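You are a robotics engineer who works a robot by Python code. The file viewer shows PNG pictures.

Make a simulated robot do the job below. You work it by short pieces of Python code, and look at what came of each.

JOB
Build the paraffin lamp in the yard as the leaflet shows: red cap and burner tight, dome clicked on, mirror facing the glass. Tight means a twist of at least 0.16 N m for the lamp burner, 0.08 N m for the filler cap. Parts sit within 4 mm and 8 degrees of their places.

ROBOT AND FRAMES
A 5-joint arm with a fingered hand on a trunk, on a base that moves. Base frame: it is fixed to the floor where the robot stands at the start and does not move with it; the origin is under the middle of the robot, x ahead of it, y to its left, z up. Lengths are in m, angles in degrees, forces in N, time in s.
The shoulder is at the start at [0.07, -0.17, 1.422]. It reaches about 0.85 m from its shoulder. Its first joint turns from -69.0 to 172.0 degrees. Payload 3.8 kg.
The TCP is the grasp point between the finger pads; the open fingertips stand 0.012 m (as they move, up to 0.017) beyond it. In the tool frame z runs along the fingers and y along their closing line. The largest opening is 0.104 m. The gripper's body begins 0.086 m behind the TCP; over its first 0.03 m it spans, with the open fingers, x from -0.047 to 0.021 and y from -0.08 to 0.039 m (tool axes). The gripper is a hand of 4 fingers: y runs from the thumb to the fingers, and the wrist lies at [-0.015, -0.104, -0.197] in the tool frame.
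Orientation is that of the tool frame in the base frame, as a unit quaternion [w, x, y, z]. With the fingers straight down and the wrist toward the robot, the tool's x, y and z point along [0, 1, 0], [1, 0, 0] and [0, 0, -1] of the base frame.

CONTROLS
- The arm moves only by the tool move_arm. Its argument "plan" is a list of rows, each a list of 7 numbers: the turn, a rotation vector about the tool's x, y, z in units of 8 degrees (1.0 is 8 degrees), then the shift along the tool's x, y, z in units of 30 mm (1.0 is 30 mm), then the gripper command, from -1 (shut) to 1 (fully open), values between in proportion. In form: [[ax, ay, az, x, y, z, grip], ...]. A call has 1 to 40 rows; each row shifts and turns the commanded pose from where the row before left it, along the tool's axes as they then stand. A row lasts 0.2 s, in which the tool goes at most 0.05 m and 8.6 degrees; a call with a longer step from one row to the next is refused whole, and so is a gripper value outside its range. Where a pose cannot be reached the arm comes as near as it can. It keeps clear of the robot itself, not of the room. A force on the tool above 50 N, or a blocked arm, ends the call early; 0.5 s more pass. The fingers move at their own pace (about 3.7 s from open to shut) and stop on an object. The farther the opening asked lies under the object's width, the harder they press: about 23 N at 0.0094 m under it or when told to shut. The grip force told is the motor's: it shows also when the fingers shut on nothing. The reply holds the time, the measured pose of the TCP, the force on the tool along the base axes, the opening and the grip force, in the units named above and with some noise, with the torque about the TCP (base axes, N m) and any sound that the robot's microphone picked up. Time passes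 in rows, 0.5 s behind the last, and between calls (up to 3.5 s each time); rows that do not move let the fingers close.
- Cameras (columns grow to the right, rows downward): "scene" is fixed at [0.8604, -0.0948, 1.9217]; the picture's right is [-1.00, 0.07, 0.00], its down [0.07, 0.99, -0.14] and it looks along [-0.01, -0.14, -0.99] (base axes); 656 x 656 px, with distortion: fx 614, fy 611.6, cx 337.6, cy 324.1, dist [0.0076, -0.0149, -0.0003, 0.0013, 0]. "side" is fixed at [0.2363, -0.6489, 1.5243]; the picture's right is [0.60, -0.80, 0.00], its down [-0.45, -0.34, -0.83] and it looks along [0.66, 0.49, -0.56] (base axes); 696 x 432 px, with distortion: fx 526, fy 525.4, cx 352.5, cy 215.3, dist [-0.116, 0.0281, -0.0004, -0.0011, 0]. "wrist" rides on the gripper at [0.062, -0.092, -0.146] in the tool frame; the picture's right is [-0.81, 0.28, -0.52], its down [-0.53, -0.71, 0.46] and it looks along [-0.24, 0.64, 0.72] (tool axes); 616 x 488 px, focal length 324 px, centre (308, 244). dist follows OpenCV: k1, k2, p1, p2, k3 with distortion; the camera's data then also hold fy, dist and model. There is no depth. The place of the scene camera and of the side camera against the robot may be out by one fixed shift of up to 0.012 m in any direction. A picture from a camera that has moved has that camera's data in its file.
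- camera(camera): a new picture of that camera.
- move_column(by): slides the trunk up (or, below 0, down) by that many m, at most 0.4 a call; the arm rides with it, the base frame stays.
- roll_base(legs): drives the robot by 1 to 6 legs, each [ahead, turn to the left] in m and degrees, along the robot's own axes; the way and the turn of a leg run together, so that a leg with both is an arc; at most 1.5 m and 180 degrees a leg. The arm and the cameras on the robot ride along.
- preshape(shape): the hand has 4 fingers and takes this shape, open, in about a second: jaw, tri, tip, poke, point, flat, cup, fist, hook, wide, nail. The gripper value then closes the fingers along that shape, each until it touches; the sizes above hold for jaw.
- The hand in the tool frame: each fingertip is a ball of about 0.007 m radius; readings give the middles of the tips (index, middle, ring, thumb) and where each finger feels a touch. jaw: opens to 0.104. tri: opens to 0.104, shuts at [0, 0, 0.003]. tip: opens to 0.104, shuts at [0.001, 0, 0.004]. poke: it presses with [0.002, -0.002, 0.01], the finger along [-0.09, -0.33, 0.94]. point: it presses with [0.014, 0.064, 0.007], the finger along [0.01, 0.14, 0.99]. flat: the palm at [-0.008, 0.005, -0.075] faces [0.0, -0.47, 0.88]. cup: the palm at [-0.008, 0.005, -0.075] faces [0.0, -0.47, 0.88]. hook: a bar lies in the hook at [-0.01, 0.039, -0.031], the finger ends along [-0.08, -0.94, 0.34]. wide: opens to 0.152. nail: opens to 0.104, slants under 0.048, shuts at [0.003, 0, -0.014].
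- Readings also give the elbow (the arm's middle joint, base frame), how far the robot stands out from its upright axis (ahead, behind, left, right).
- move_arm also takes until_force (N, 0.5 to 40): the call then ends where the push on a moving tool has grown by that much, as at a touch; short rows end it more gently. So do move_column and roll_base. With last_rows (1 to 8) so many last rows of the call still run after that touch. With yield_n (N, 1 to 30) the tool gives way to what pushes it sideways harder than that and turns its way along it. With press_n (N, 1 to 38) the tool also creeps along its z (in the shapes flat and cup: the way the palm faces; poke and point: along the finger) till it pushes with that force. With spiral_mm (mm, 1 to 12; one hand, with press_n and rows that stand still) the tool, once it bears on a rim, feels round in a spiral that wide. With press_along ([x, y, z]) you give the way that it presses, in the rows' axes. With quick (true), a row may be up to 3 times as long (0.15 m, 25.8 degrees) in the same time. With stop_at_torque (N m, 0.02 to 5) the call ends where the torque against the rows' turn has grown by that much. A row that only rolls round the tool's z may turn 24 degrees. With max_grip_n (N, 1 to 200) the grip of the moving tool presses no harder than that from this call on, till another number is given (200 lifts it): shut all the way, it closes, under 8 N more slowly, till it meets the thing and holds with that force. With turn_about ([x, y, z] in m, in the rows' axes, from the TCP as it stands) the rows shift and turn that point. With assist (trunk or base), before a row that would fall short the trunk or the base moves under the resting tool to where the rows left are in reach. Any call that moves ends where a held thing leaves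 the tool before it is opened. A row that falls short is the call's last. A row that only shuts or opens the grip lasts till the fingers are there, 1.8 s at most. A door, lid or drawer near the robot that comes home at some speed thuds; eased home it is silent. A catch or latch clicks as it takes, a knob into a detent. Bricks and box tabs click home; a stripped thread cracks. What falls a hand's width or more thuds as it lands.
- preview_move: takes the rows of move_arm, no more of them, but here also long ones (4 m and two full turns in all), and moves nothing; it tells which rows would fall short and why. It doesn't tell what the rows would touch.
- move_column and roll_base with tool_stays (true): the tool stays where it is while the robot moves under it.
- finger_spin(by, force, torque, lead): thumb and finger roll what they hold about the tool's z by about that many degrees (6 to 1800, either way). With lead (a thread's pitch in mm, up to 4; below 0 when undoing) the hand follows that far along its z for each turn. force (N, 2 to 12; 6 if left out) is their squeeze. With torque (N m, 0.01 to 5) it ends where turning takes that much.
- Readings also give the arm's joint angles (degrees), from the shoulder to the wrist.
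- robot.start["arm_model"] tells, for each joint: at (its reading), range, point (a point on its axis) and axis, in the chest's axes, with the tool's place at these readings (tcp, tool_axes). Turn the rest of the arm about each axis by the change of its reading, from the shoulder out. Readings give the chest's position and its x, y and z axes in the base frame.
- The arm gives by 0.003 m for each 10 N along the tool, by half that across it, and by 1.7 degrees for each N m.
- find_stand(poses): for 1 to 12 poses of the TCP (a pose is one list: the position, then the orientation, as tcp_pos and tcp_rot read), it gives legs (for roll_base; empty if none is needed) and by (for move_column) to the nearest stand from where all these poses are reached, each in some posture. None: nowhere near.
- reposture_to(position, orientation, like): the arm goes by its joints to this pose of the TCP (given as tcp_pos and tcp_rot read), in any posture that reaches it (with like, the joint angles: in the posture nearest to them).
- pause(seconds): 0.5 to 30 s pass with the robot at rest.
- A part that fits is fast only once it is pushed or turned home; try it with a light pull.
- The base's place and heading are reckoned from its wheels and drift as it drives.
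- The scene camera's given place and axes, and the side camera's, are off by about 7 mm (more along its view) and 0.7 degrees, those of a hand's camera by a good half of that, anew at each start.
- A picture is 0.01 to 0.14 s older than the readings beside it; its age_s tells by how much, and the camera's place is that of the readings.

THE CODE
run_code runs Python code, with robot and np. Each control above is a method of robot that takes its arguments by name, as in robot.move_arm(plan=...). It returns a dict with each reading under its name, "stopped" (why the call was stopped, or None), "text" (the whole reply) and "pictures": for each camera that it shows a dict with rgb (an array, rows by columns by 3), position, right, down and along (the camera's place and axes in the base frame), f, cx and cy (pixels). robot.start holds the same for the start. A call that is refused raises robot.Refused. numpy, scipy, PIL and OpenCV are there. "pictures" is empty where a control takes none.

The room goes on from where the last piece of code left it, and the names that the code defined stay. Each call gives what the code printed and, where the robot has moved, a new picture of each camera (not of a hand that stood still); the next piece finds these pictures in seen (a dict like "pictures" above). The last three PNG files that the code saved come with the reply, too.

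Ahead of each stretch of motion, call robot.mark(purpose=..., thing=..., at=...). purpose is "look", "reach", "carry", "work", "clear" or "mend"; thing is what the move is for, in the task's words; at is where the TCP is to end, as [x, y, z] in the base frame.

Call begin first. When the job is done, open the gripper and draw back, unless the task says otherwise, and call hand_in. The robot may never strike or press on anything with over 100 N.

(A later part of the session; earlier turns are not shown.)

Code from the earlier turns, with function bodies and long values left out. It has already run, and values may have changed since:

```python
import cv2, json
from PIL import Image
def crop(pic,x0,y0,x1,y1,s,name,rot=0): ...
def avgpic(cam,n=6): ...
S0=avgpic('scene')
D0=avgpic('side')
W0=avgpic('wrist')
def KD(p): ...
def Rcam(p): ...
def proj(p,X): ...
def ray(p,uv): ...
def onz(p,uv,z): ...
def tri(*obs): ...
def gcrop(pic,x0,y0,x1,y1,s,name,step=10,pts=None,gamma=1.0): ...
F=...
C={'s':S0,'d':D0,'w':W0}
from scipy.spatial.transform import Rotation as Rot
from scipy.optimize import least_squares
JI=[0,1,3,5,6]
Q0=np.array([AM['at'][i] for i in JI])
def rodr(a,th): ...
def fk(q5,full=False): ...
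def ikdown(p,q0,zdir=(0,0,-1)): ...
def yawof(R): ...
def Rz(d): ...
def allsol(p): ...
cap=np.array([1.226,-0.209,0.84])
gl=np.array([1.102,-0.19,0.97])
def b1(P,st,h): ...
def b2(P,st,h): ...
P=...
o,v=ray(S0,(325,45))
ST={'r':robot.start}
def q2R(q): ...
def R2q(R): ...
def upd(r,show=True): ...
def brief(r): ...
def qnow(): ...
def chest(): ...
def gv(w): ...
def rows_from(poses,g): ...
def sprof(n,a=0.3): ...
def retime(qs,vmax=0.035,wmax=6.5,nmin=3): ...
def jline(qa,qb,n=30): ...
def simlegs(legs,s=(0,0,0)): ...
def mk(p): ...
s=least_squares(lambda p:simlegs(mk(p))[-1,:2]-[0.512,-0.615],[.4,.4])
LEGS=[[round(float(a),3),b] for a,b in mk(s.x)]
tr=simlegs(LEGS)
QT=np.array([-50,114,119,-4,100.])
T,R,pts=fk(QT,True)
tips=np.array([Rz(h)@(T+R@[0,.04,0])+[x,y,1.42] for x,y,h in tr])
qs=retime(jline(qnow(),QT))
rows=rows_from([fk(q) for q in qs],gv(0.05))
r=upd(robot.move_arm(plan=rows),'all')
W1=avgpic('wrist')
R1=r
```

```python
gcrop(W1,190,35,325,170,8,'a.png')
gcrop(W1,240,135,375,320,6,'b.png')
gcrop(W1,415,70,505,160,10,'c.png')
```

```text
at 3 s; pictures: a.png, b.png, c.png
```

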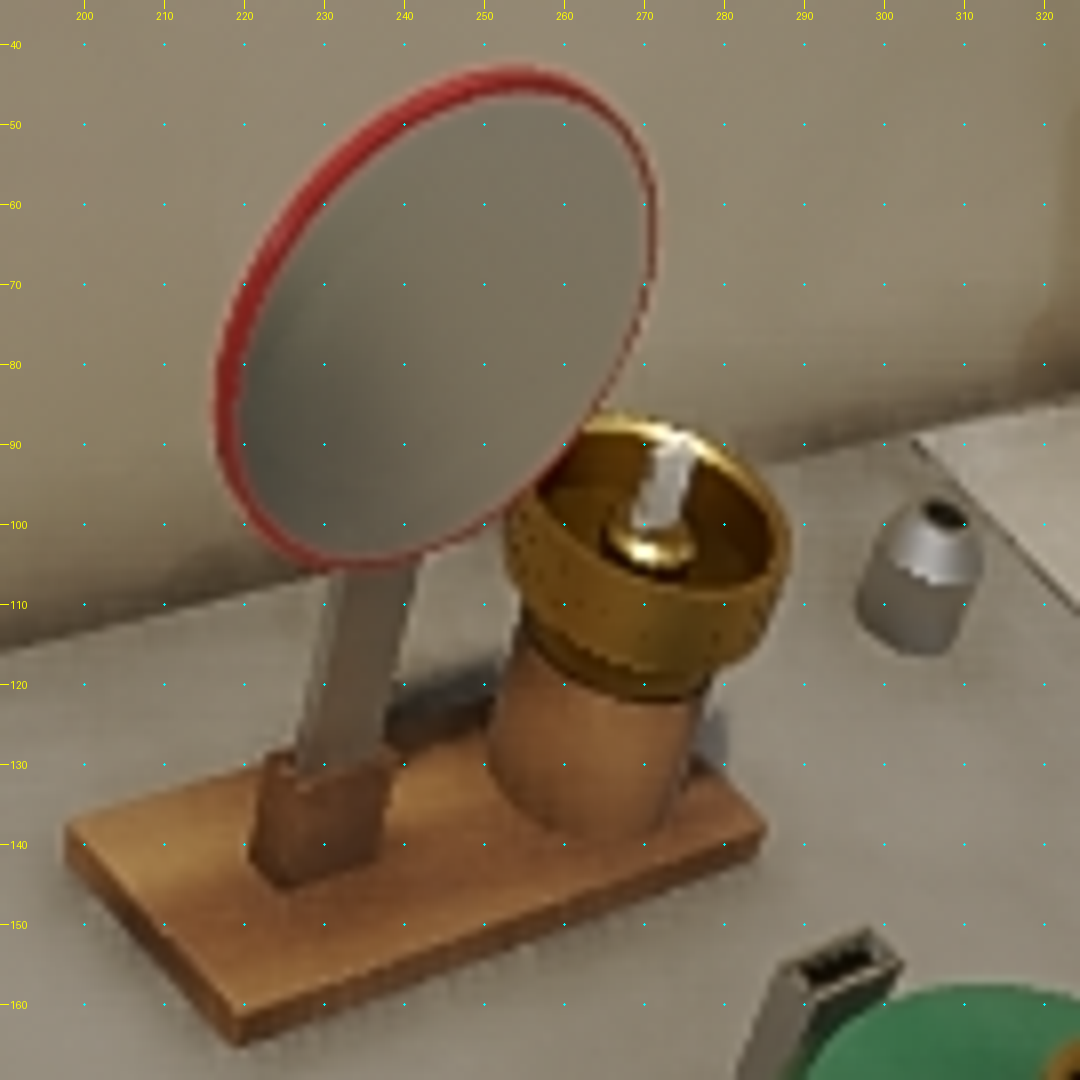

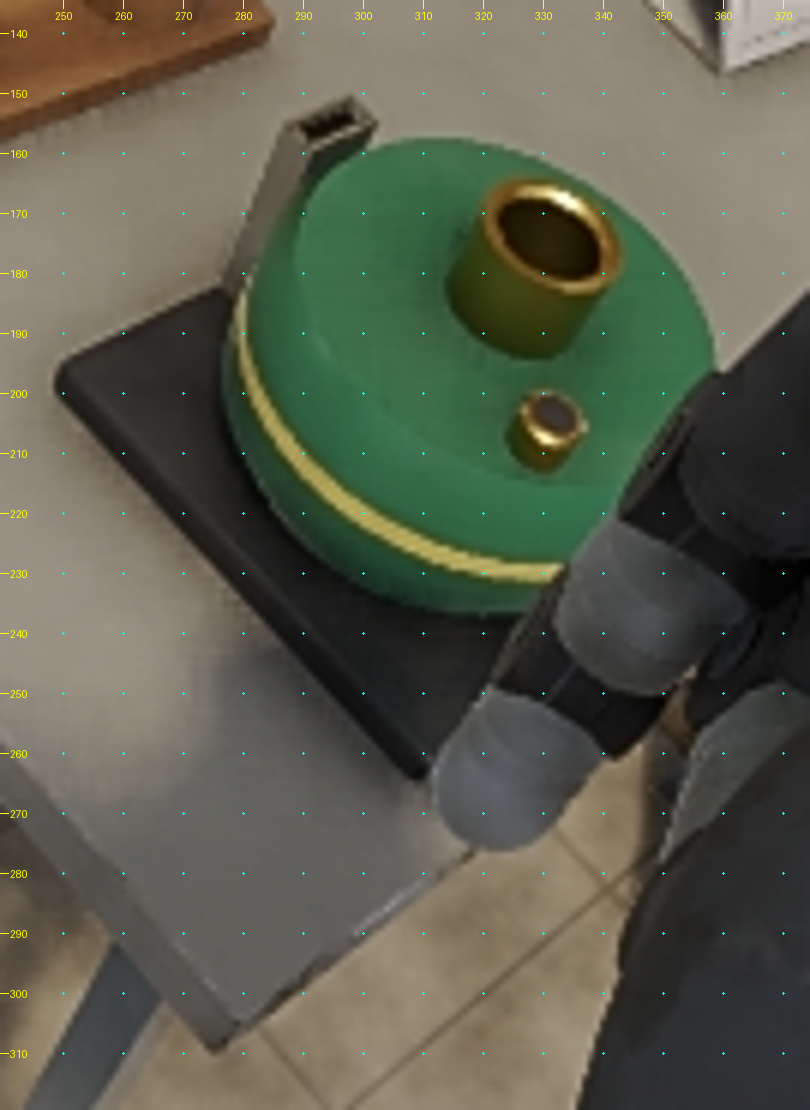

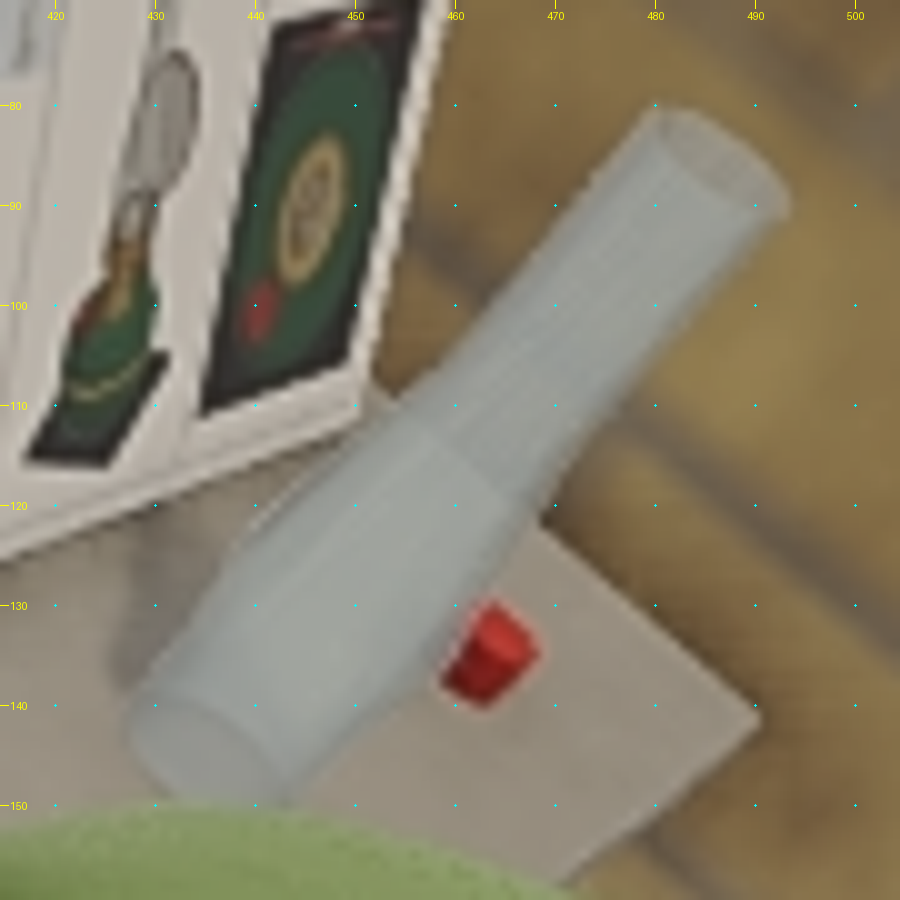

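```python
for k,uv in dict(neck=(331.2,173.7),filler=(331.3,203.3),captop=(465.2,132.8),capbot=(461.6,137.4),glasstop=(486.5,86.2),glassbot=(435.3,145.3),dometop=(307.6,98.8),burnerrim=(270.7,97.7),wick=(274.0,88.8),socket=(294.5,154.9),tcFR=(490.8,141.3),tcNR=(279.8,305.0),woodNR=(218.7,161.3),woodNL=(197.5,137.8),woodFR=(285.3,137.6)).items(): F[k]['w1']=uv
F.pop('mirror');F['tcNL']['w1']=(134.5,130.0)
C['w1']=W1
GRP={'w':0,'w1':0}   # base stand of each wrist view
TAB=['tcFR','tcNR','tcNL','capbot','glassbot']
TIPOBS=[('w1',[-0.0004,0.0321,0.004],(322.2,265.5))]
_R=q2R(R1['tcp_rot']);CAMP=_R.T@(W1['position']-np.array(R1['tcp_pos']));CAMR=Rcam(W1)@_R
_R=q2R(robot.start['tcp_rot']);print(CAMP,_R.T@(W0['position']-np.array(robot.start['tcp_pos'])));print(CAMR,Rcam(W0)@_R)
CAMP=(CAMP+_R.T@(W0['position']-np.array(robot.start['tcp_pos'])))/2;CAMR=Rcam(W0)@_R
WT=dict(position=CAMP,right=CAMR[0],down=CAMR[1],along=CAMR[2],f=323.6,cx=308.,cy=244.)
print(proj(WT,R1['fingertips']))
def corr(p,x,g=None):
    R=Rcam(p);pos=np.array(p['position'])+R.T@x[3:6];R=Rot.from_rotvec(x[:3]).as_matrix()@R
    if g is not None:
        G=Rz(np.degrees(g[2]));c=np.array([.65,-.17,0]);pos=G@(pos-c)+c+[g[0],g[1],0];R=R@G.T
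    o=dict(p);o.update(position=pos,right=R[0],down=R[1],along=R[2]);return o
SIG={'tcNL':1.5,'plateNR':1.2,'plateFR':1.2,'wick':0.8,'capbot':.7,'glassbot':.7,'tcNR':.8}
EXTRA=[]
def BA(ref=0,verbose=True):
    global CAL,CC,PTS,ZT,GS
    names=[k for k in F if len(F[k])>1];ng=max(GRP.values())+1;wv=list(GRP)
    X0=np.array([tri(*[(C[c],uv) for c,uv in F[k].items()])[0] for k in names])
    def unpack(v):
        cal={'s':v[0:6],'d':v[6:12],'w':v[12:18]};zt=v[18];gs=v[19:19+3*ng].reshape(-1,3);o=19+3*ng
        dv=v[o:o+6*len(wv)].reshape(-1,6);X=v[o+6*len(wv):].reshape(-1,3)
        cc={c:(corr(C[c],cal['w']+dv[wv.index(c)],gs[GRP[c]]) if c[0]=='w' else corr(C[c],cal[c[0]])) for c in C}
        return cal,zt,gs,dv,X,cc
    def res(v):
        cal,zt,gs,dv,X,cc=unpack(v);P=dict(zip(names,X));r=[]
        for c in C:
            ks=[k for k in names if c in F[k]]
            if ks: r+=list(((proj(cc[c],[P[k] for k in ks])-[F[k][c] for k in ks])/np.array([[SIG.get(k,.4)] for k in ks])).ravel())
        for c,(a,b) in dict(s=(.5,.008),d=(.5,.008),w=(.3,.003)).items(): r+=list(cal[c][:3]/np.radians(a))+list(cal[c][3:]/b)
        for i,g in enumerate(gs): r+=list(g/(1e-5 if i==ref else .03))
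        r+=list((dv/np.array([.0008]*3+[.0003]*3)).ravel())
        r+=[(P[k][2]-zt)/.0007 for k in TAB if k in P]
        for a,b in(('captop','capbot'),('glasstop','glassbot')): r+=list((P[a]-P[b])[:2]/.0005)
        r+=[(P['woodNR'][2]-P[k][2])/.0005 for k in('woodNL','woodFR')]
        wt=corr(WT,cal['w'])
        for _,t,uv in TIPOBS: r+=list((proj(wt,t)[0]-uv)/1.5)
        for f in EXTRA: r+=list(np.atleast_1d(f(P,zt,cal)))
        return np.array(r)
    v0=np.r_[np.zeros(18),.83,np.zeros(3*ng+6*len(wv)),X0.ravel()]
    s=least_squares(res,v0,loss='soft_l1',f_scale=2,x_scale=0.01)
    CAL,ZT,GS,dv,X,CC=unpack(s.x);PTS=dict(zip(names,X))
    sd=np.sqrt(np.diag(np.linalg.inv(s.jac.T@s.jac)))[-3*len(names):].reshape(-1,3)
    if verbose:
        print('cost',s.cost,len(s.fun),'table',ZT,'gs',GS.round(4).tolist())
        for c in CAL: print(c,np.degrees(CAL[c][:3]).round(2),(CAL[c][3:]*1000).round(1))
        for k,e in zip(names,sd): print(k,PTS[k].round(4),(e*1000).round(1),{c:round(float(np.linalg.norm(proj(CC[c],PTS[k])[0]-uv)),1) for c,uv in F[k].items()})
BA()
```

```text
[ 0.06028805 -0.09218772 -0.14774808] [ 0.0627 -0.0927 -0.1453]
[[-0.81189476  0.2741942  -0.51540706]
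 [-0.53083183 -0.7141784   0.45625298]
 [-0.24299066  0.64402388  0.72538871]] [[-0.81069087  0.27569077 -0.51650258]
 [-0.53250741 -0.71387723  0.45476934]
 [-0.24334372  0.6437188   0.72554113]]
[[318.7101412  263.79124385]
 [375.589308   288.95031225]
 [413.6266687  303.97645895]
 [286.35397682 360.68424842]]
cost 23.16192274444927 160 table 0.8265612386360437 gs [[0.0, 0.0, 0.0]]
s [ 0.37 -0.44 -0.74] [ 6.3  0.5 -0.1]
d [ 0.01 -0.08 -0.34] [-4.1  5.7 -5.4]
w [0.12 0.5  0.01] [-0.2 -1.3  5.1]
neck [ 0.6426 -0.164   0.9259] [4.1 2.  4.5] {'s': 0.1, 'd': 0.1, 'w': 0.2, 'w1': 0.3}
filler [ 0.6145 -0.1973  0.9125] [4.  1.8 4.7] {'s': 0.1, 'd': 0.1, 'w': 0.2, 'w1': 0.4}
captop [ 1.221  -0.2092  0.8415] [9.1 3.5 5.6] {'s': 0.3, 'd': 0.2, 'w1': 0.6}
capbot [ 1.2211 -0.2093  0.827 ] [9.1 3.6 5.7] {'d': 0.2, 'w': 1.0, 'w1': 1.0}
glasstop [ 1.0961 -0.1894  0.9902] [7.7 3.1 4.4] {'s': 0.1, 'd': 0.7, 'w1': 0.7}
glassbot [ 1.0961 -0.1895  0.8264] [7.7 3.1 5.6] {'d': 0.3, 'w': 0.5, 'w1': 0.5}
dometop [0.8299 0.0336 0.8602] [5.8 3.6 5.4] {'s': 0.1, 'd': 0.3, 'w1': 0.1}
burnerrim [0.6923 0.0126 0.9096] [4.6 3.2 4.9] {'s': 0.2, 'd': 0.5, 'w1': 0.5}
wick [0.6925 0.0121 0.9251] [4.7 3.3 4.9] {'s': 0.3, 'd': 0.6, 'w1': 0.4}
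socket [ 0.6433 -0.0979  0.9011] [4.2 2.4 4.9] {'s': 0.2, 'd': 0.5, 'w1': 0.3}
tcFR [ 1.3253 -0.2713  0.8263] [10.2  3.8  5.7] {'s': 0.2, 'd': 0.3, 'w': 0.2, 'w1': 0.3}
tcNR [ 0.4985 -0.2489  0.8266] [3.1 1.5 5.7] {'s': 0.6, 'w': 0.1, 'w1': 0.4}
tcNL [0.5103 0.106  0.8265] [3.8 4.3 5.7] {'s': 0.4, 'd': 0.4, 'w1': 0.3}
plateNR [ 0.5749 -0.2297  0.8405] [4.  2.1 5.9] {'s': 0.2, 'd': 0.1, 'w': 0.1}
plateFR [ 0.7076 -0.2317  0.8402] [5.  2.3 5.7] {'s': 0.5, 'd': 0.2, 'w': 0.4}
woodNR [ 0.5785 -0.0134  0.8389] [3.9 3.  5.5] {'s': 0.5, 'd': 0.5, 'w1': 0.4}
woodNL [0.5797 0.0444 0.8387] [3.9 3.4 5.5] {'s': 0.4, 'd': 0.2, 'w1': 0.3}
woodFR [ 0.7251 -0.0179  0.8389] [5.  3.1 5.5] {'s': 0.2, 'd': 0.3, 'w1': 0.3}
at 3 s; pictures: none, as the robot has not moved
```

```python
print(P['wrist']['position'] if isinstance(P,dict) else robot.start['pictures']['wrist']['position'],W0['position'],W1['position'],seen['wrist']['position'])
def mk(p): return [[0.05,-70],[p[0],0],[p[1],70],[0.03,95]]
s=least_squares(lambda p:simlegs(mk(p))[-1,:2]-[0.502,-0.612],[.4,.4]);LEGS=[[round(float(a),3),b] for a,b in mk(s.x)];print(LEGS)
robot.mark(purpose="reach",thing="red filler cap",at=[0.755,-0.195,1.064])
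r=upd(robot.roll_base(legs=LEGS[:2]),'all')
```

```text
[ 0.3405 -0.3845  1.1742] [ 0.3405 -0.3845  1.1742] [ 0.3025 -0.2986  1.2232] [ 0.3025 -0.2986  1.2232]
[[0.05, -70], [0.418, 0], [0.393, 70], [0.03, 95]]
t: 9.1
tcp_pos: [0.0708, -0.8899, 1.063]
tcp_rot: [-0.056, 0.911, 0.4, 0.082]
wrist_force: [0.3, 0.1, 0.7]
ft_torque: [0.02, 0.06, -0.01]
finger_gap: 0.05
gripper_force: 0.2
shape: tip
fingertips: [[-0.0004, 0.0321, 0.004], [-0.0095, -0.0046, -0.0472], [-0.025, -0.0067, -0.0551], [-0.0003, -0.0328, 0.0033]]
joint angles: [-50.0, 114.0, 0.0, 118.8, 0.0, -3.6, 100.2]
elbow: [-0.1781, -0.7763, 1.4891]
trunk travel left (down, up): [-0.874, 0.066]
robot x, y, heading: [0.1916, -0.4154, -68.3]
stands out: [0.455, 0.272, 0.309, 0.557]
chest position: [0.1929, -0.4159, 1.4219]
chest axes: [[0.3713, -0.9285, -0.001], [0.9285, 0.3713, 0.0003], [0.0001, -0.001, 1.0]]
at 9 s; pictures: scene, wrist, side
```

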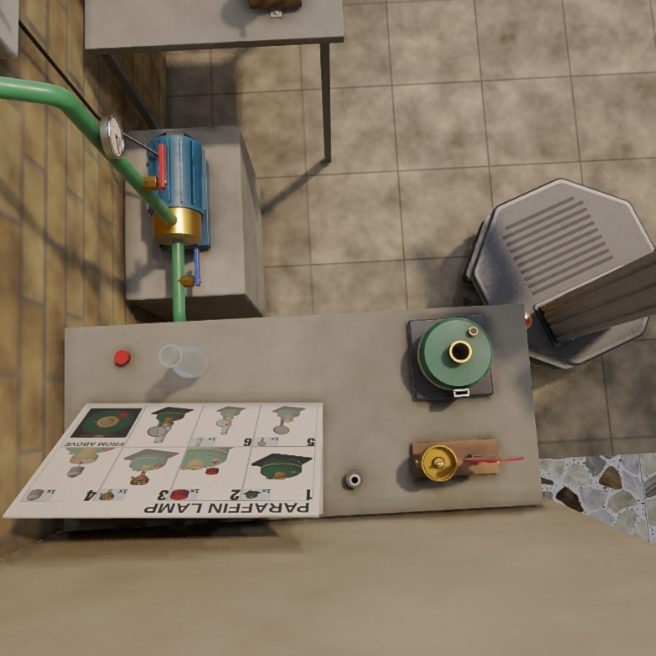

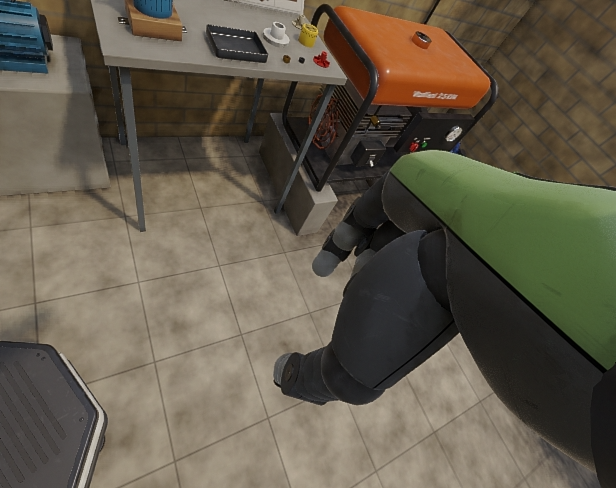

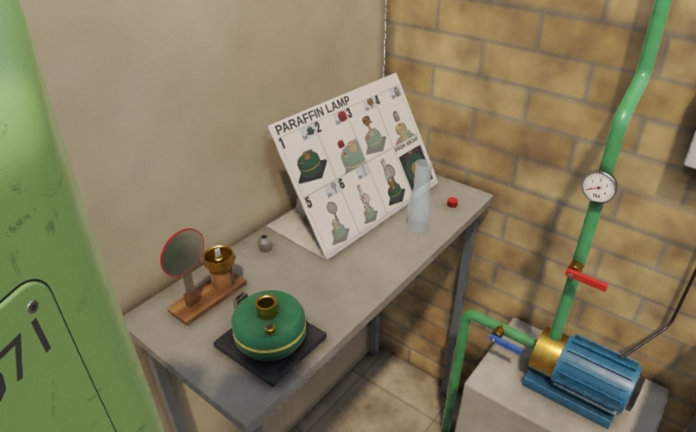

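```python
Wd=avgpic('wrist',3);Sd=avgpic('scene',3)
gcrop(Wd,80,0,230,90,7,'a.png');gcrop(Sd,210,0,360,60,7,'b.png')
Wc=corr(Wd,CAL['w']);Sc=corr(Sd,CAL['s'])
print(onz(Wc,(141,232),0),onz(Sc,(328,161),0))
print(tri((Wc,(105,58)),(Sc,(343,40))))
print(tri((Wc,(122,21)),(Sc,(276,14))))
print(tri((Wc,(133,24)),(Sc,(301,4))))
r=ST['r'];_R=q2R(r['tcp_rot']);print(_R.T@(Wd['position']-np.array(r['tcp_pos'])))
```

```text
[ 0.8388225  -0.86855291  0.        ] [ 0.80897281 -0.88709508  0.        ]
(array([ 0.77619188, -0.83569309,  0.75248771]), [0.0028, 0.0028])
(array([ 0.90703957, -0.88992329,  0.76534025]), [0.0018, 0.0018])
(array([ 0.85604824, -0.90143381,  0.78476687]), [0.0042, 0.0042])
[ 0.06286776 -0.09235423 -0.14651263]
at 9 s; pictures: a.png, b.png
```

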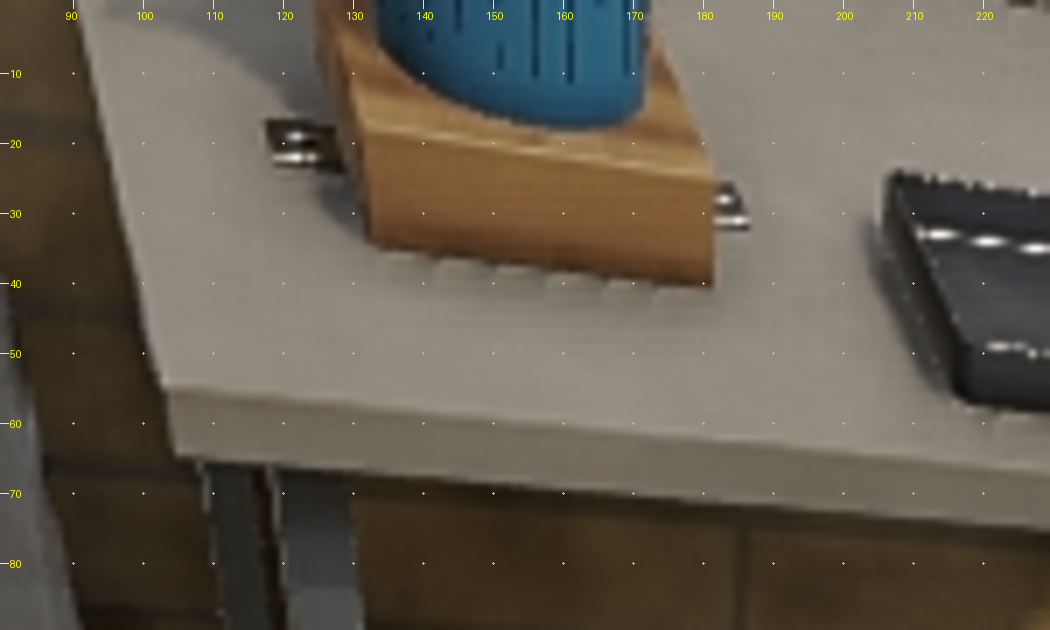

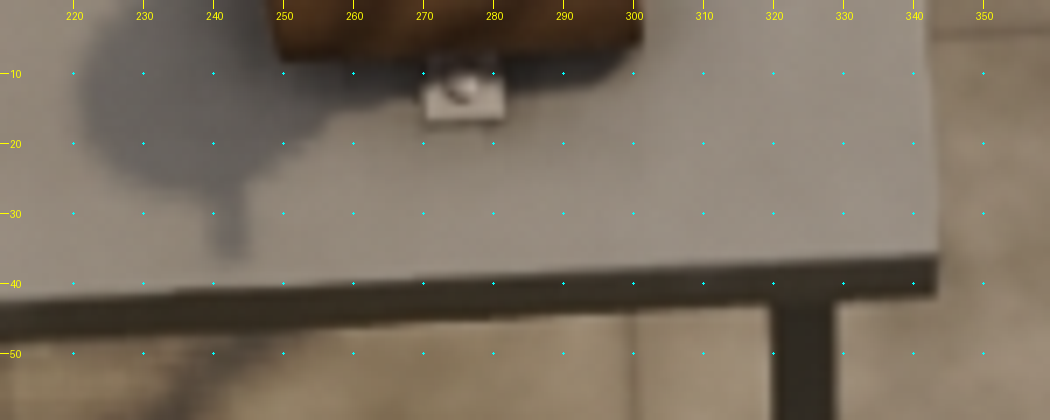

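```python
def ortho(p,x0,x1,y0,y1,z,res):
    xs=np.arange(x0,x1,res);ys=np.arange(y1,y0,-res);X,Y=np.meshgrid(xs,ys)
    uv=proj(p,np.c_[X.ravel(),Y.ravel(),np.full(X.size,z)]).astype(np.float32)
    return cv2.remap(np.asarray(p['rgb']),uv[:,0].reshape(X.shape),uv[:,1].reshape(X.shape),cv2.INTER_CUBIC)
a=ortho(Wc,0.2,1.2,-1.5,-0.5,0,.002);b=ortho(Sc,0.2,1.2,-1.5,-0.5,0,.002)
ga=cv2.cvtColor(a,cv2.COLOR_RGB2GRAY).astype(float);gb=cv2.cvtColor(b,cv2.COLOR_RGB2GRAY).astype(float)
hp=lambda g:np.clip(128+6*(g-cv2.GaussianBlur(g,(0,0),5)),0,255).astype(np.uint8)
Image.fromarray(np.dstack([hp(ga),hp(gb),hp(gb)])).resize((1000,1000)).save('a.png')
```

```text
at 9 s; pictures: a.png
```

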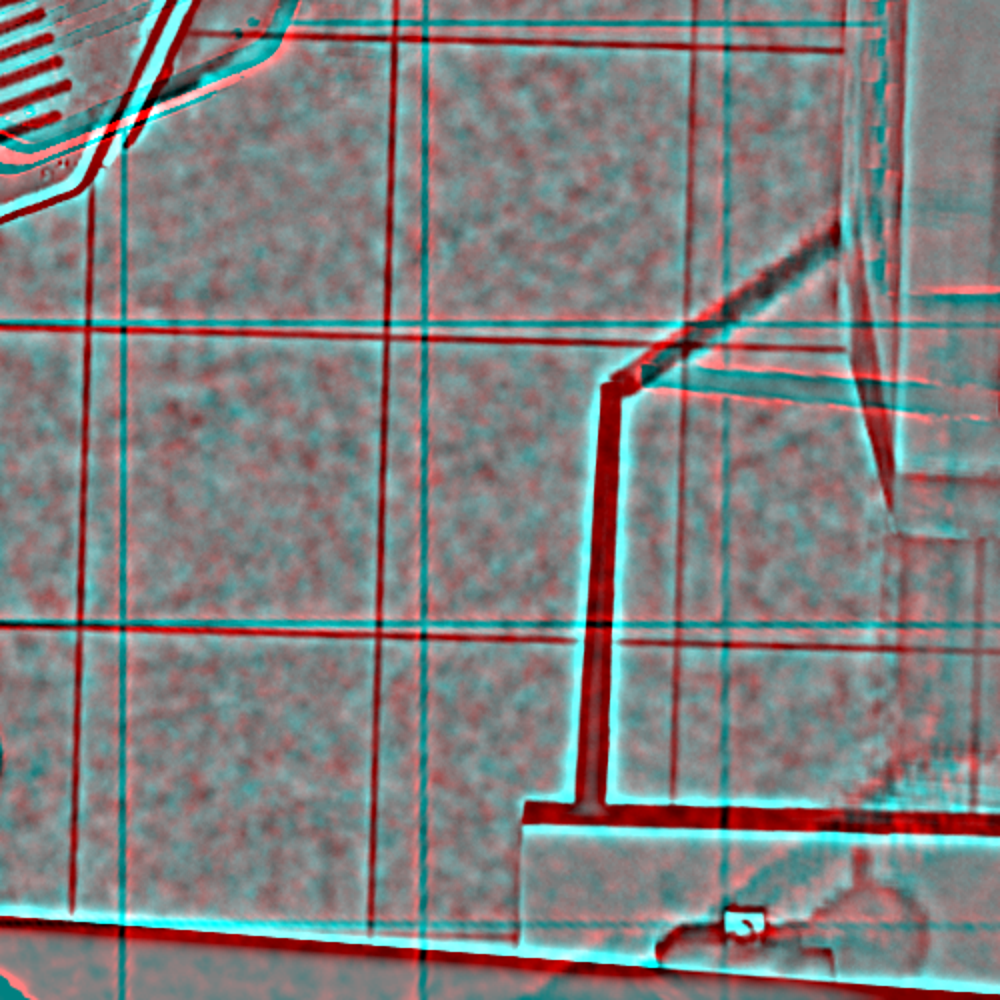

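```python
def mk(p): return [[p[0],p[1]],[0.03,93.5+69.9-p[1]]]
s=least_squares(lambda p:simlegs(mk(p),(0.172,-0.419,-69.9))[-1,:2]-[0.497,-0.609],[.4,70],x_scale=[.01,1]);L2=[[round(float(a),3),round(float(b),1)] for a,b in mk(s.x)];print(L2)
tr=simlegs(L2,(0.172,-0.419,-69.9));cl=np.hypot(tr[:,0]-.4985,tr[:,1]+.249).min();print('corner',cl,'other',np.hypot(tr[:,0]-.776,tr[:,1]+.836).min())
assert cl>0.35
r=upd(robot.roll_base(legs=L2),'all')
W2=avgpic('wrist');S2=avgpic('scene',3);R2=r
gcrop(W2,0,0,616,488,2,'a.png',step=50)
```

```text
[[0.397, 71.1], [0.03, 92.3]]
corner 0.3601581723408572 other 0.3546037331185389
t: 16.3
tcp_pos: [0.8077, -0.202, 1.0619]
tcp_rot: [-0.089, -0.226, 0.969, -0.039]
wrist_force: [-0.1, 0.0, -0.2]
ft_torque: [-0.03, 0.0, 0.0]
finger_gap: 0.05
gripper_force: 0.0
shape: tip
fingertips: [[-0.0004, 0.0321, 0.004], [-0.0095, -0.0046, -0.0472], [-0.025, -0.0067, -0.0551], [-0.0003, -0.0328, 0.0033]]
joint angles: [-50.0, 114.1, 0.0, 118.8, 0.0, -3.7, 100.3]
elbow: [1.0008, -0.3976, 1.4887]
trunk travel left (down, up): [-0.874, 0.066]
robot x, y, heading: [0.5251, -0.6009, 90.4]
stands out: [0.455, 0.272, 0.309, 0.556]
chest position: [0.5231, -0.5981, 1.4224]
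chest axes: [[-0.0092, 1.0, -0.0005], [-1.0, -0.0092, 0.0], [0.0, 0.0005, 1.0]]
cut short: leg 1
at 16 s; pictures: scene, wrist, side, a.png
```

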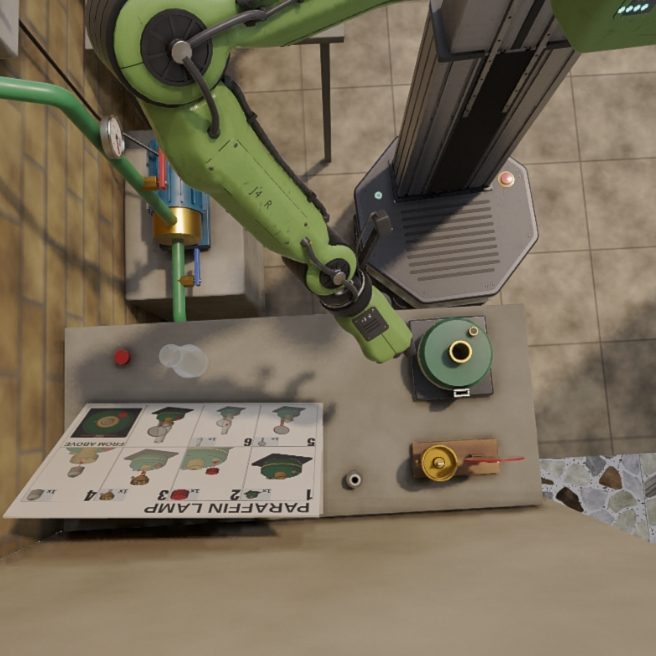

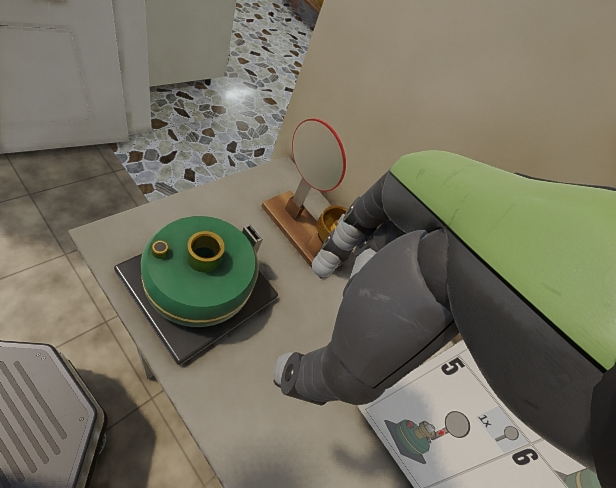

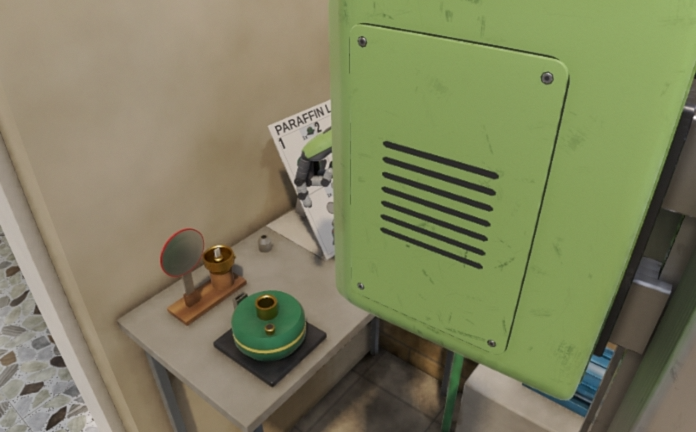

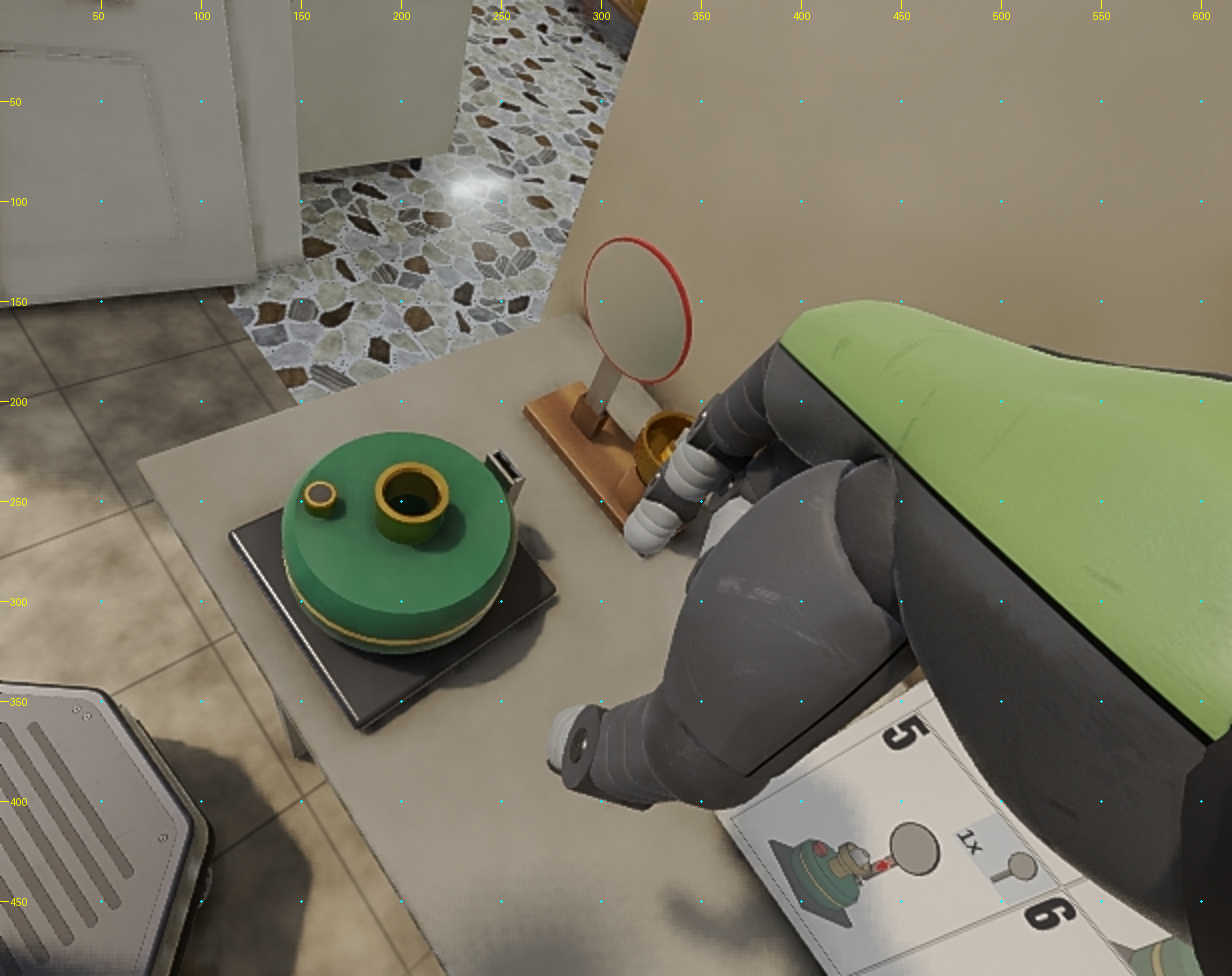

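```python
print(R2['stopped'],R2['cut short'])
print({a:b for a,b in S2.items() if a!='rgb'})
gcrop(W2,60,195,290,375,5,'a.png')
gcrop(W2,235,110,365,260,7,'b.png')
d=np.abs(S2['rgb'].astype(int)-S0['rgb']).sum(2);Image.fromarray(np.clip(d*2,0,255).astype(np.uint8)).resize((984,984)).save('c.png')
```

```text
None leg 1
{'position': array([ 0.8606, -0.0948,  1.9217]), 'right': array([-0.9977,  0.0684,  0.    ]), 'down': array([ 0.0677,  0.9882, -0.1374]), 'along': array([-0.0094, -0.1371, -0.9905]), 'f': 614.0, 'cx': 337.6, 'cy': 324.1, 'fy': 611.6, 'dist': array([ 0.0076, -0.0149, -0.0003,  0.0013,  0.    ]), 'model': 'radial', 'age_s': 0.042}
at 16 s; pictures: a.png, b.png, c.png
```

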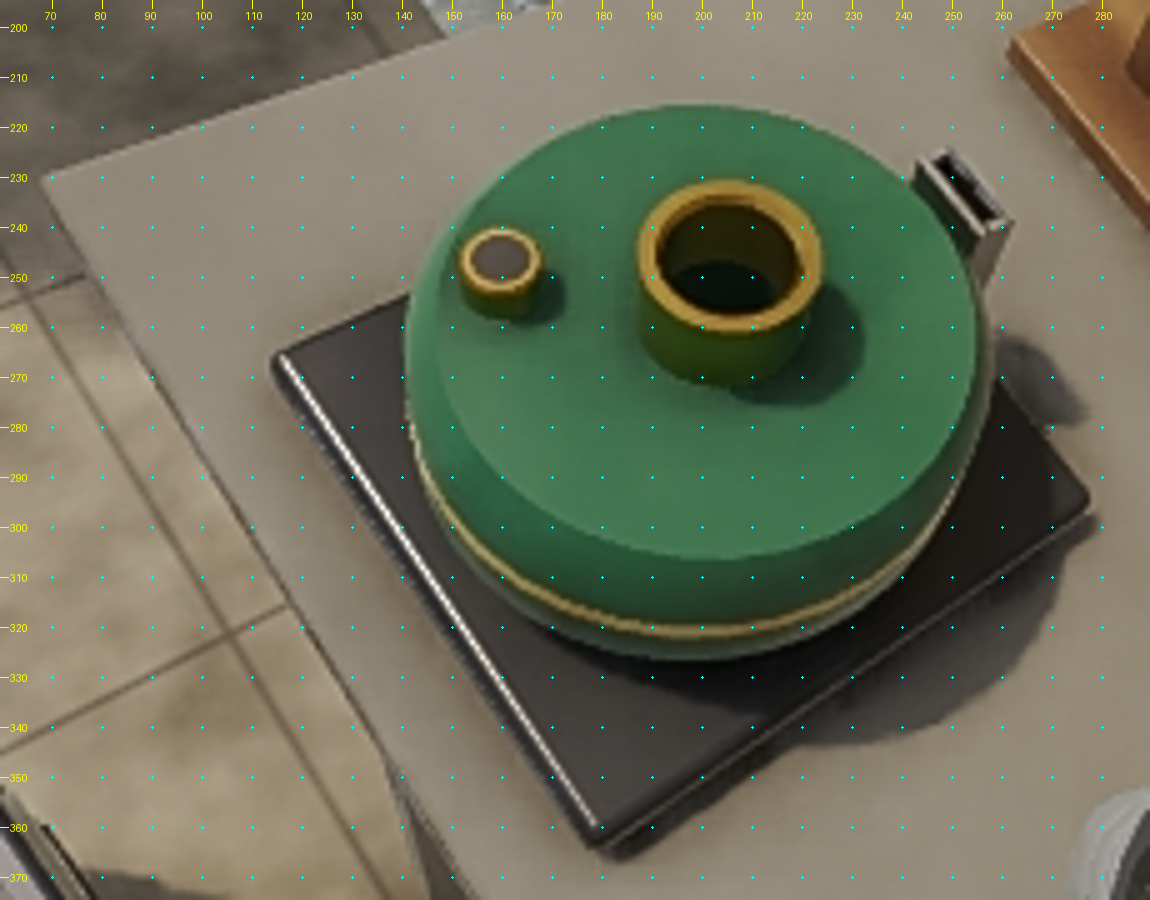

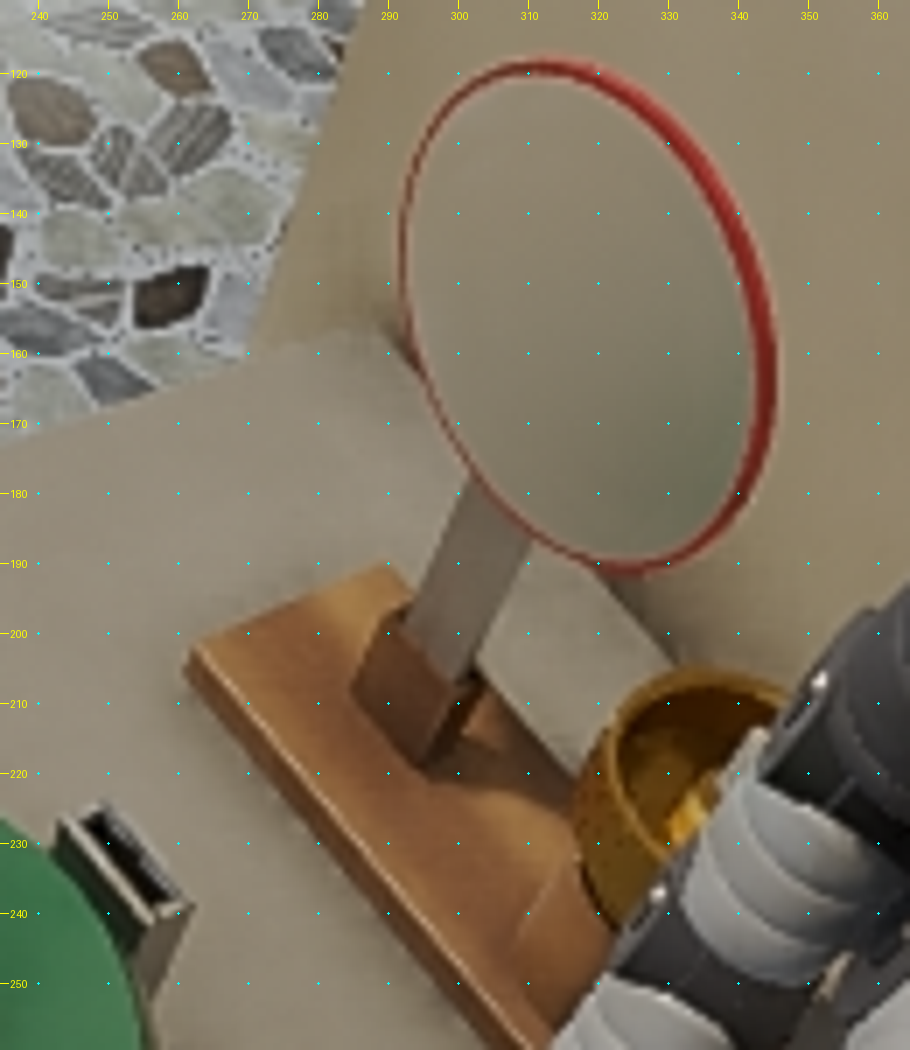

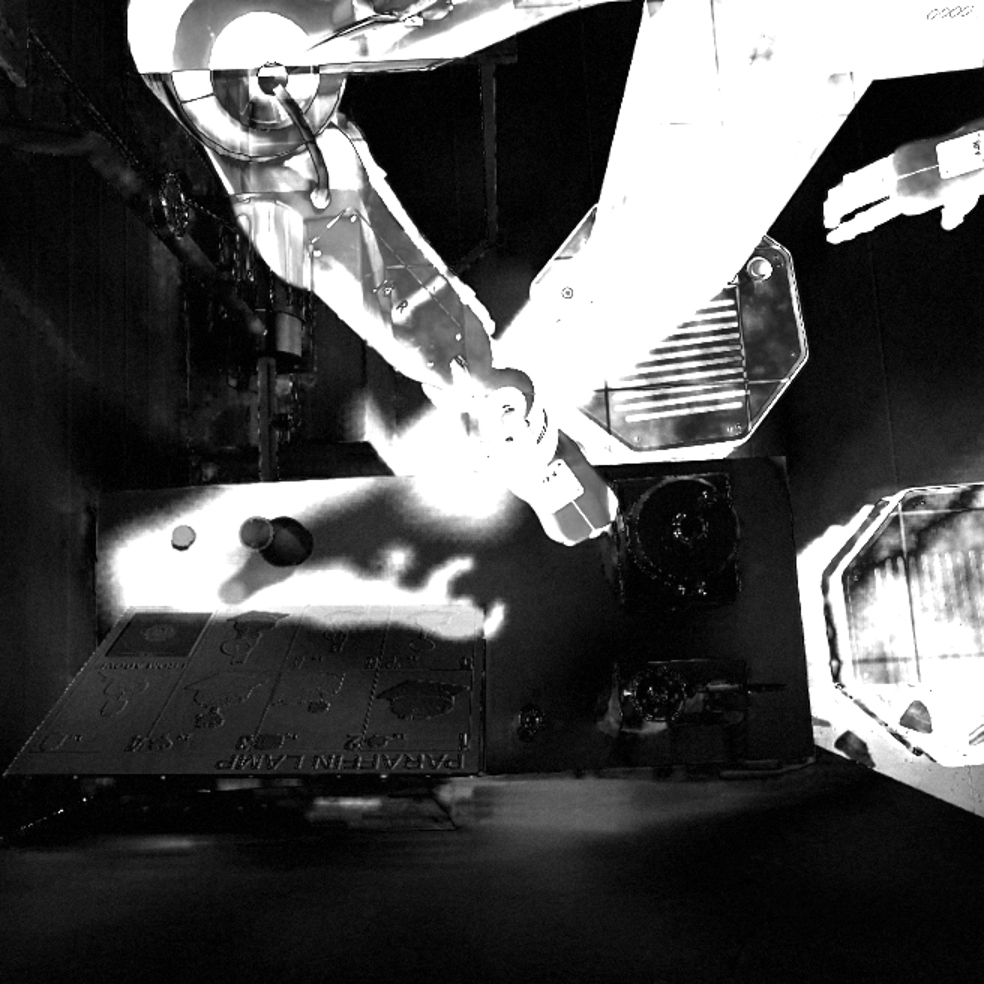

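```python
CAMP=np.array([0.062,-0.0923,-0.1463]);WT['position']=CAMP
RAW={}
def fixw(p,r):
    o=dict(p);Rt=Rcam(p).T@CAMR;o['position']=np.array(r['tcp_pos'])+Rt@CAMP;o['rawpos']=np.array(p.get('rawpos',p['position']));o['tcp']=np.array(r['tcp_pos']);o['Rt']=Rt;o['r']={k:v for k,v in r.items() if k!='pictures'};return o
C['w']=fixw(W0,robot.start);C['w1']=fixw(W1,R1);C['w2']=fixw(W2,R2);GRP['w2']=1
print([(C[c]['rawpos']-C[c]['position']).round(4) for c in GRP])
for k,uv in dict(neck=(205.6,245.6),filler=(159.6,246.6),socket=(252.2,232.7),tcNR=(67.5,230.2),plateNR=(115.2,265.0),plateFR=(180.3,363.0),woodNR=(261.5,202.5),woodNL=(290.2,189.7)).items(): F[k]['w2']=uv
BA()
def toG(P,g=1):
    g=GS[g];c=np.array([.65,-.17,0]);return (np.array(P)-c-[g[0],g[1],0])@Rz(np.degrees(g[2]))+c
for k in PTS: print(k,toG(PTS[k]).round(4))
cp,cR=chest();print('fk-tcp',cp+cR@fk(qnow())[0]-ST['r']['tcp_pos'])
```

```text
[array([-0.0004,  0.0007, -0.001 ]), array([ 0.001 , -0.0016,  0.0011]), array([-0.0005,  0.0005,  0.001 ])]
cost 27.973938346284537 185 table 0.8254439921663898 gs [[0.0, -0.0, 0.0], [-0.0443, 0.0043, 0.0423]]
s [ 0.4  -0.3  -0.54] [ 9.   1.8 -4.1]
d [ 0.12  0.02 -0.12] [-4.3  3.1 -8.2]
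w [0.13 0.56 0.29] [ 0.5 -1.   2.4]
neck [ 0.6414 -0.1626  0.9259] [3.8 2.  4.1] {'s': 0.1, 'd': 0.1, 'w': 0.1, 'w1': 0.4, 'w2': 0.0}
filler [ 0.6137 -0.1959  0.9121] [3.6 1.8 4.2] {'s': 0.2, 'd': 0.2, 'w': 0.1, 'w1': 0.2, 'w2': 0.1}
captop [ 1.2229 -0.2059  0.8407] [8.5 3.4 5.1] {'s': 0.4, 'd': 0.2, 'w1': 0.7}
capbot [ 1.223  -0.2059  0.8259] [8.5 3.5 5.1] {'d': 0.2, 'w': 0.9, 'w1': 1.0}
glasstop [ 1.0969 -0.1864  0.9901] [7.2 3.  3.9] {'s': 0.1, 'd': 0.7, 'w1': 0.6}
glassbot [ 1.0969 -0.1865  0.8254] [7.2 3.1 5. ] {'d': 0.2, 'w': 0.6, 'w1': 0.6}
dometop [0.8289 0.0366 0.8589] [5.3 3.5 4.9] {'s': 0.1, 'd': 0.2, 'w1': 0.1}
burnerrim [0.6907 0.015  0.9086] [4.3 3.2 4.4] {'s': 0.2, 'd': 0.6, 'w1': 0.5}
wick [0.6909 0.0144 0.9243] [4.3 3.3 4.4] {'s': 0.4, 'd': 0.6, 'w1': 0.4}
socket [ 0.6417 -0.0964  0.9006] [3.8 2.4 4.3] {'s': 0.3, 'd': 0.5, 'w1': 0.3, 'w2': 0.2}
tcFR [ 1.3282 -0.2679  0.8252] [9.4 3.7 5.1] {'s': 0.2, 'd': 0.2, 'w': 0.2, 'w1': 0.3}
tcNR [ 0.4973 -0.2481  0.8254] [2.8 1.4 5.1] {'s': 0.5, 'w': 0.3, 'w1': 0.7, 'w2': 0.6}
tcNL [0.5077 0.1077 0.8254] [3.5 4.1 5.1] {'s': 0.5, 'd': 0.6, 'w1': 0.2}
plateNR [ 0.5739 -0.2287  0.8398] [3.4 1.8 5. ] {'s': 0.3, 'd': 0.2, 'w': 0.2, 'w2': 0.6}
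plateFR [ 0.7091 -0.2293  0.8376] [4.4 2.1 5.1] {'s': 1.4, 'd': 0.5, 'w': 0.2, 'w2': 0.9}
woodNR [ 0.5767 -0.012   0.8373] [3.5 2.9 4.9] {'s': 0.3, 'd': 0.7, 'w1': 0.6, 'w2': 0.7}
woodNL [0.5777 0.0467 0.8372] [3.6 3.3 4.9] {'s': 0.3, 'd': 0.3, 'w1': 0.4, 'w2': 0.3}
woodFR [ 0.724  -0.0155  0.8373] [4.5 3.1 4.9] {'s': 0.2, 'd': 0.3, 'w1': 0.3}
neck [ 0.6859 -0.1684  0.9259]
filler [ 0.6567 -0.2005  0.9121]
captop [ 1.265  -0.2363  0.8407]
capbot [ 1.2651 -0.2363  0.8259]
glasstop [ 1.14   -0.2115  0.9901]
glassbot [ 1.14   -0.2116  0.8254]
dometop [0.8816 0.0227 0.8589]
burnerrim [0.7426 0.0069 0.9086]
wick [0.7428 0.0064 0.9243]
socket [ 0.689  -0.1023  0.9006]
tcFR [ 1.3676 -0.3027  0.8252]
tcNR [ 0.5383 -0.2477  0.8254]
tcNL [0.5637 0.1073 0.8254]
plateNR [ 0.6156 -0.2315  0.8398]
plateFR [ 0.7507 -0.2379  0.8376]
woodNR [ 0.6276 -0.0152  0.8373]
woodNL [0.6311 0.0434 0.8372]
woodFR [ 0.7746 -0.0249  0.8373]
fk-tcp [0.00035952 0.00078892 0.00219052]
at 16 s; pictures: none, as the robot has not moved
```

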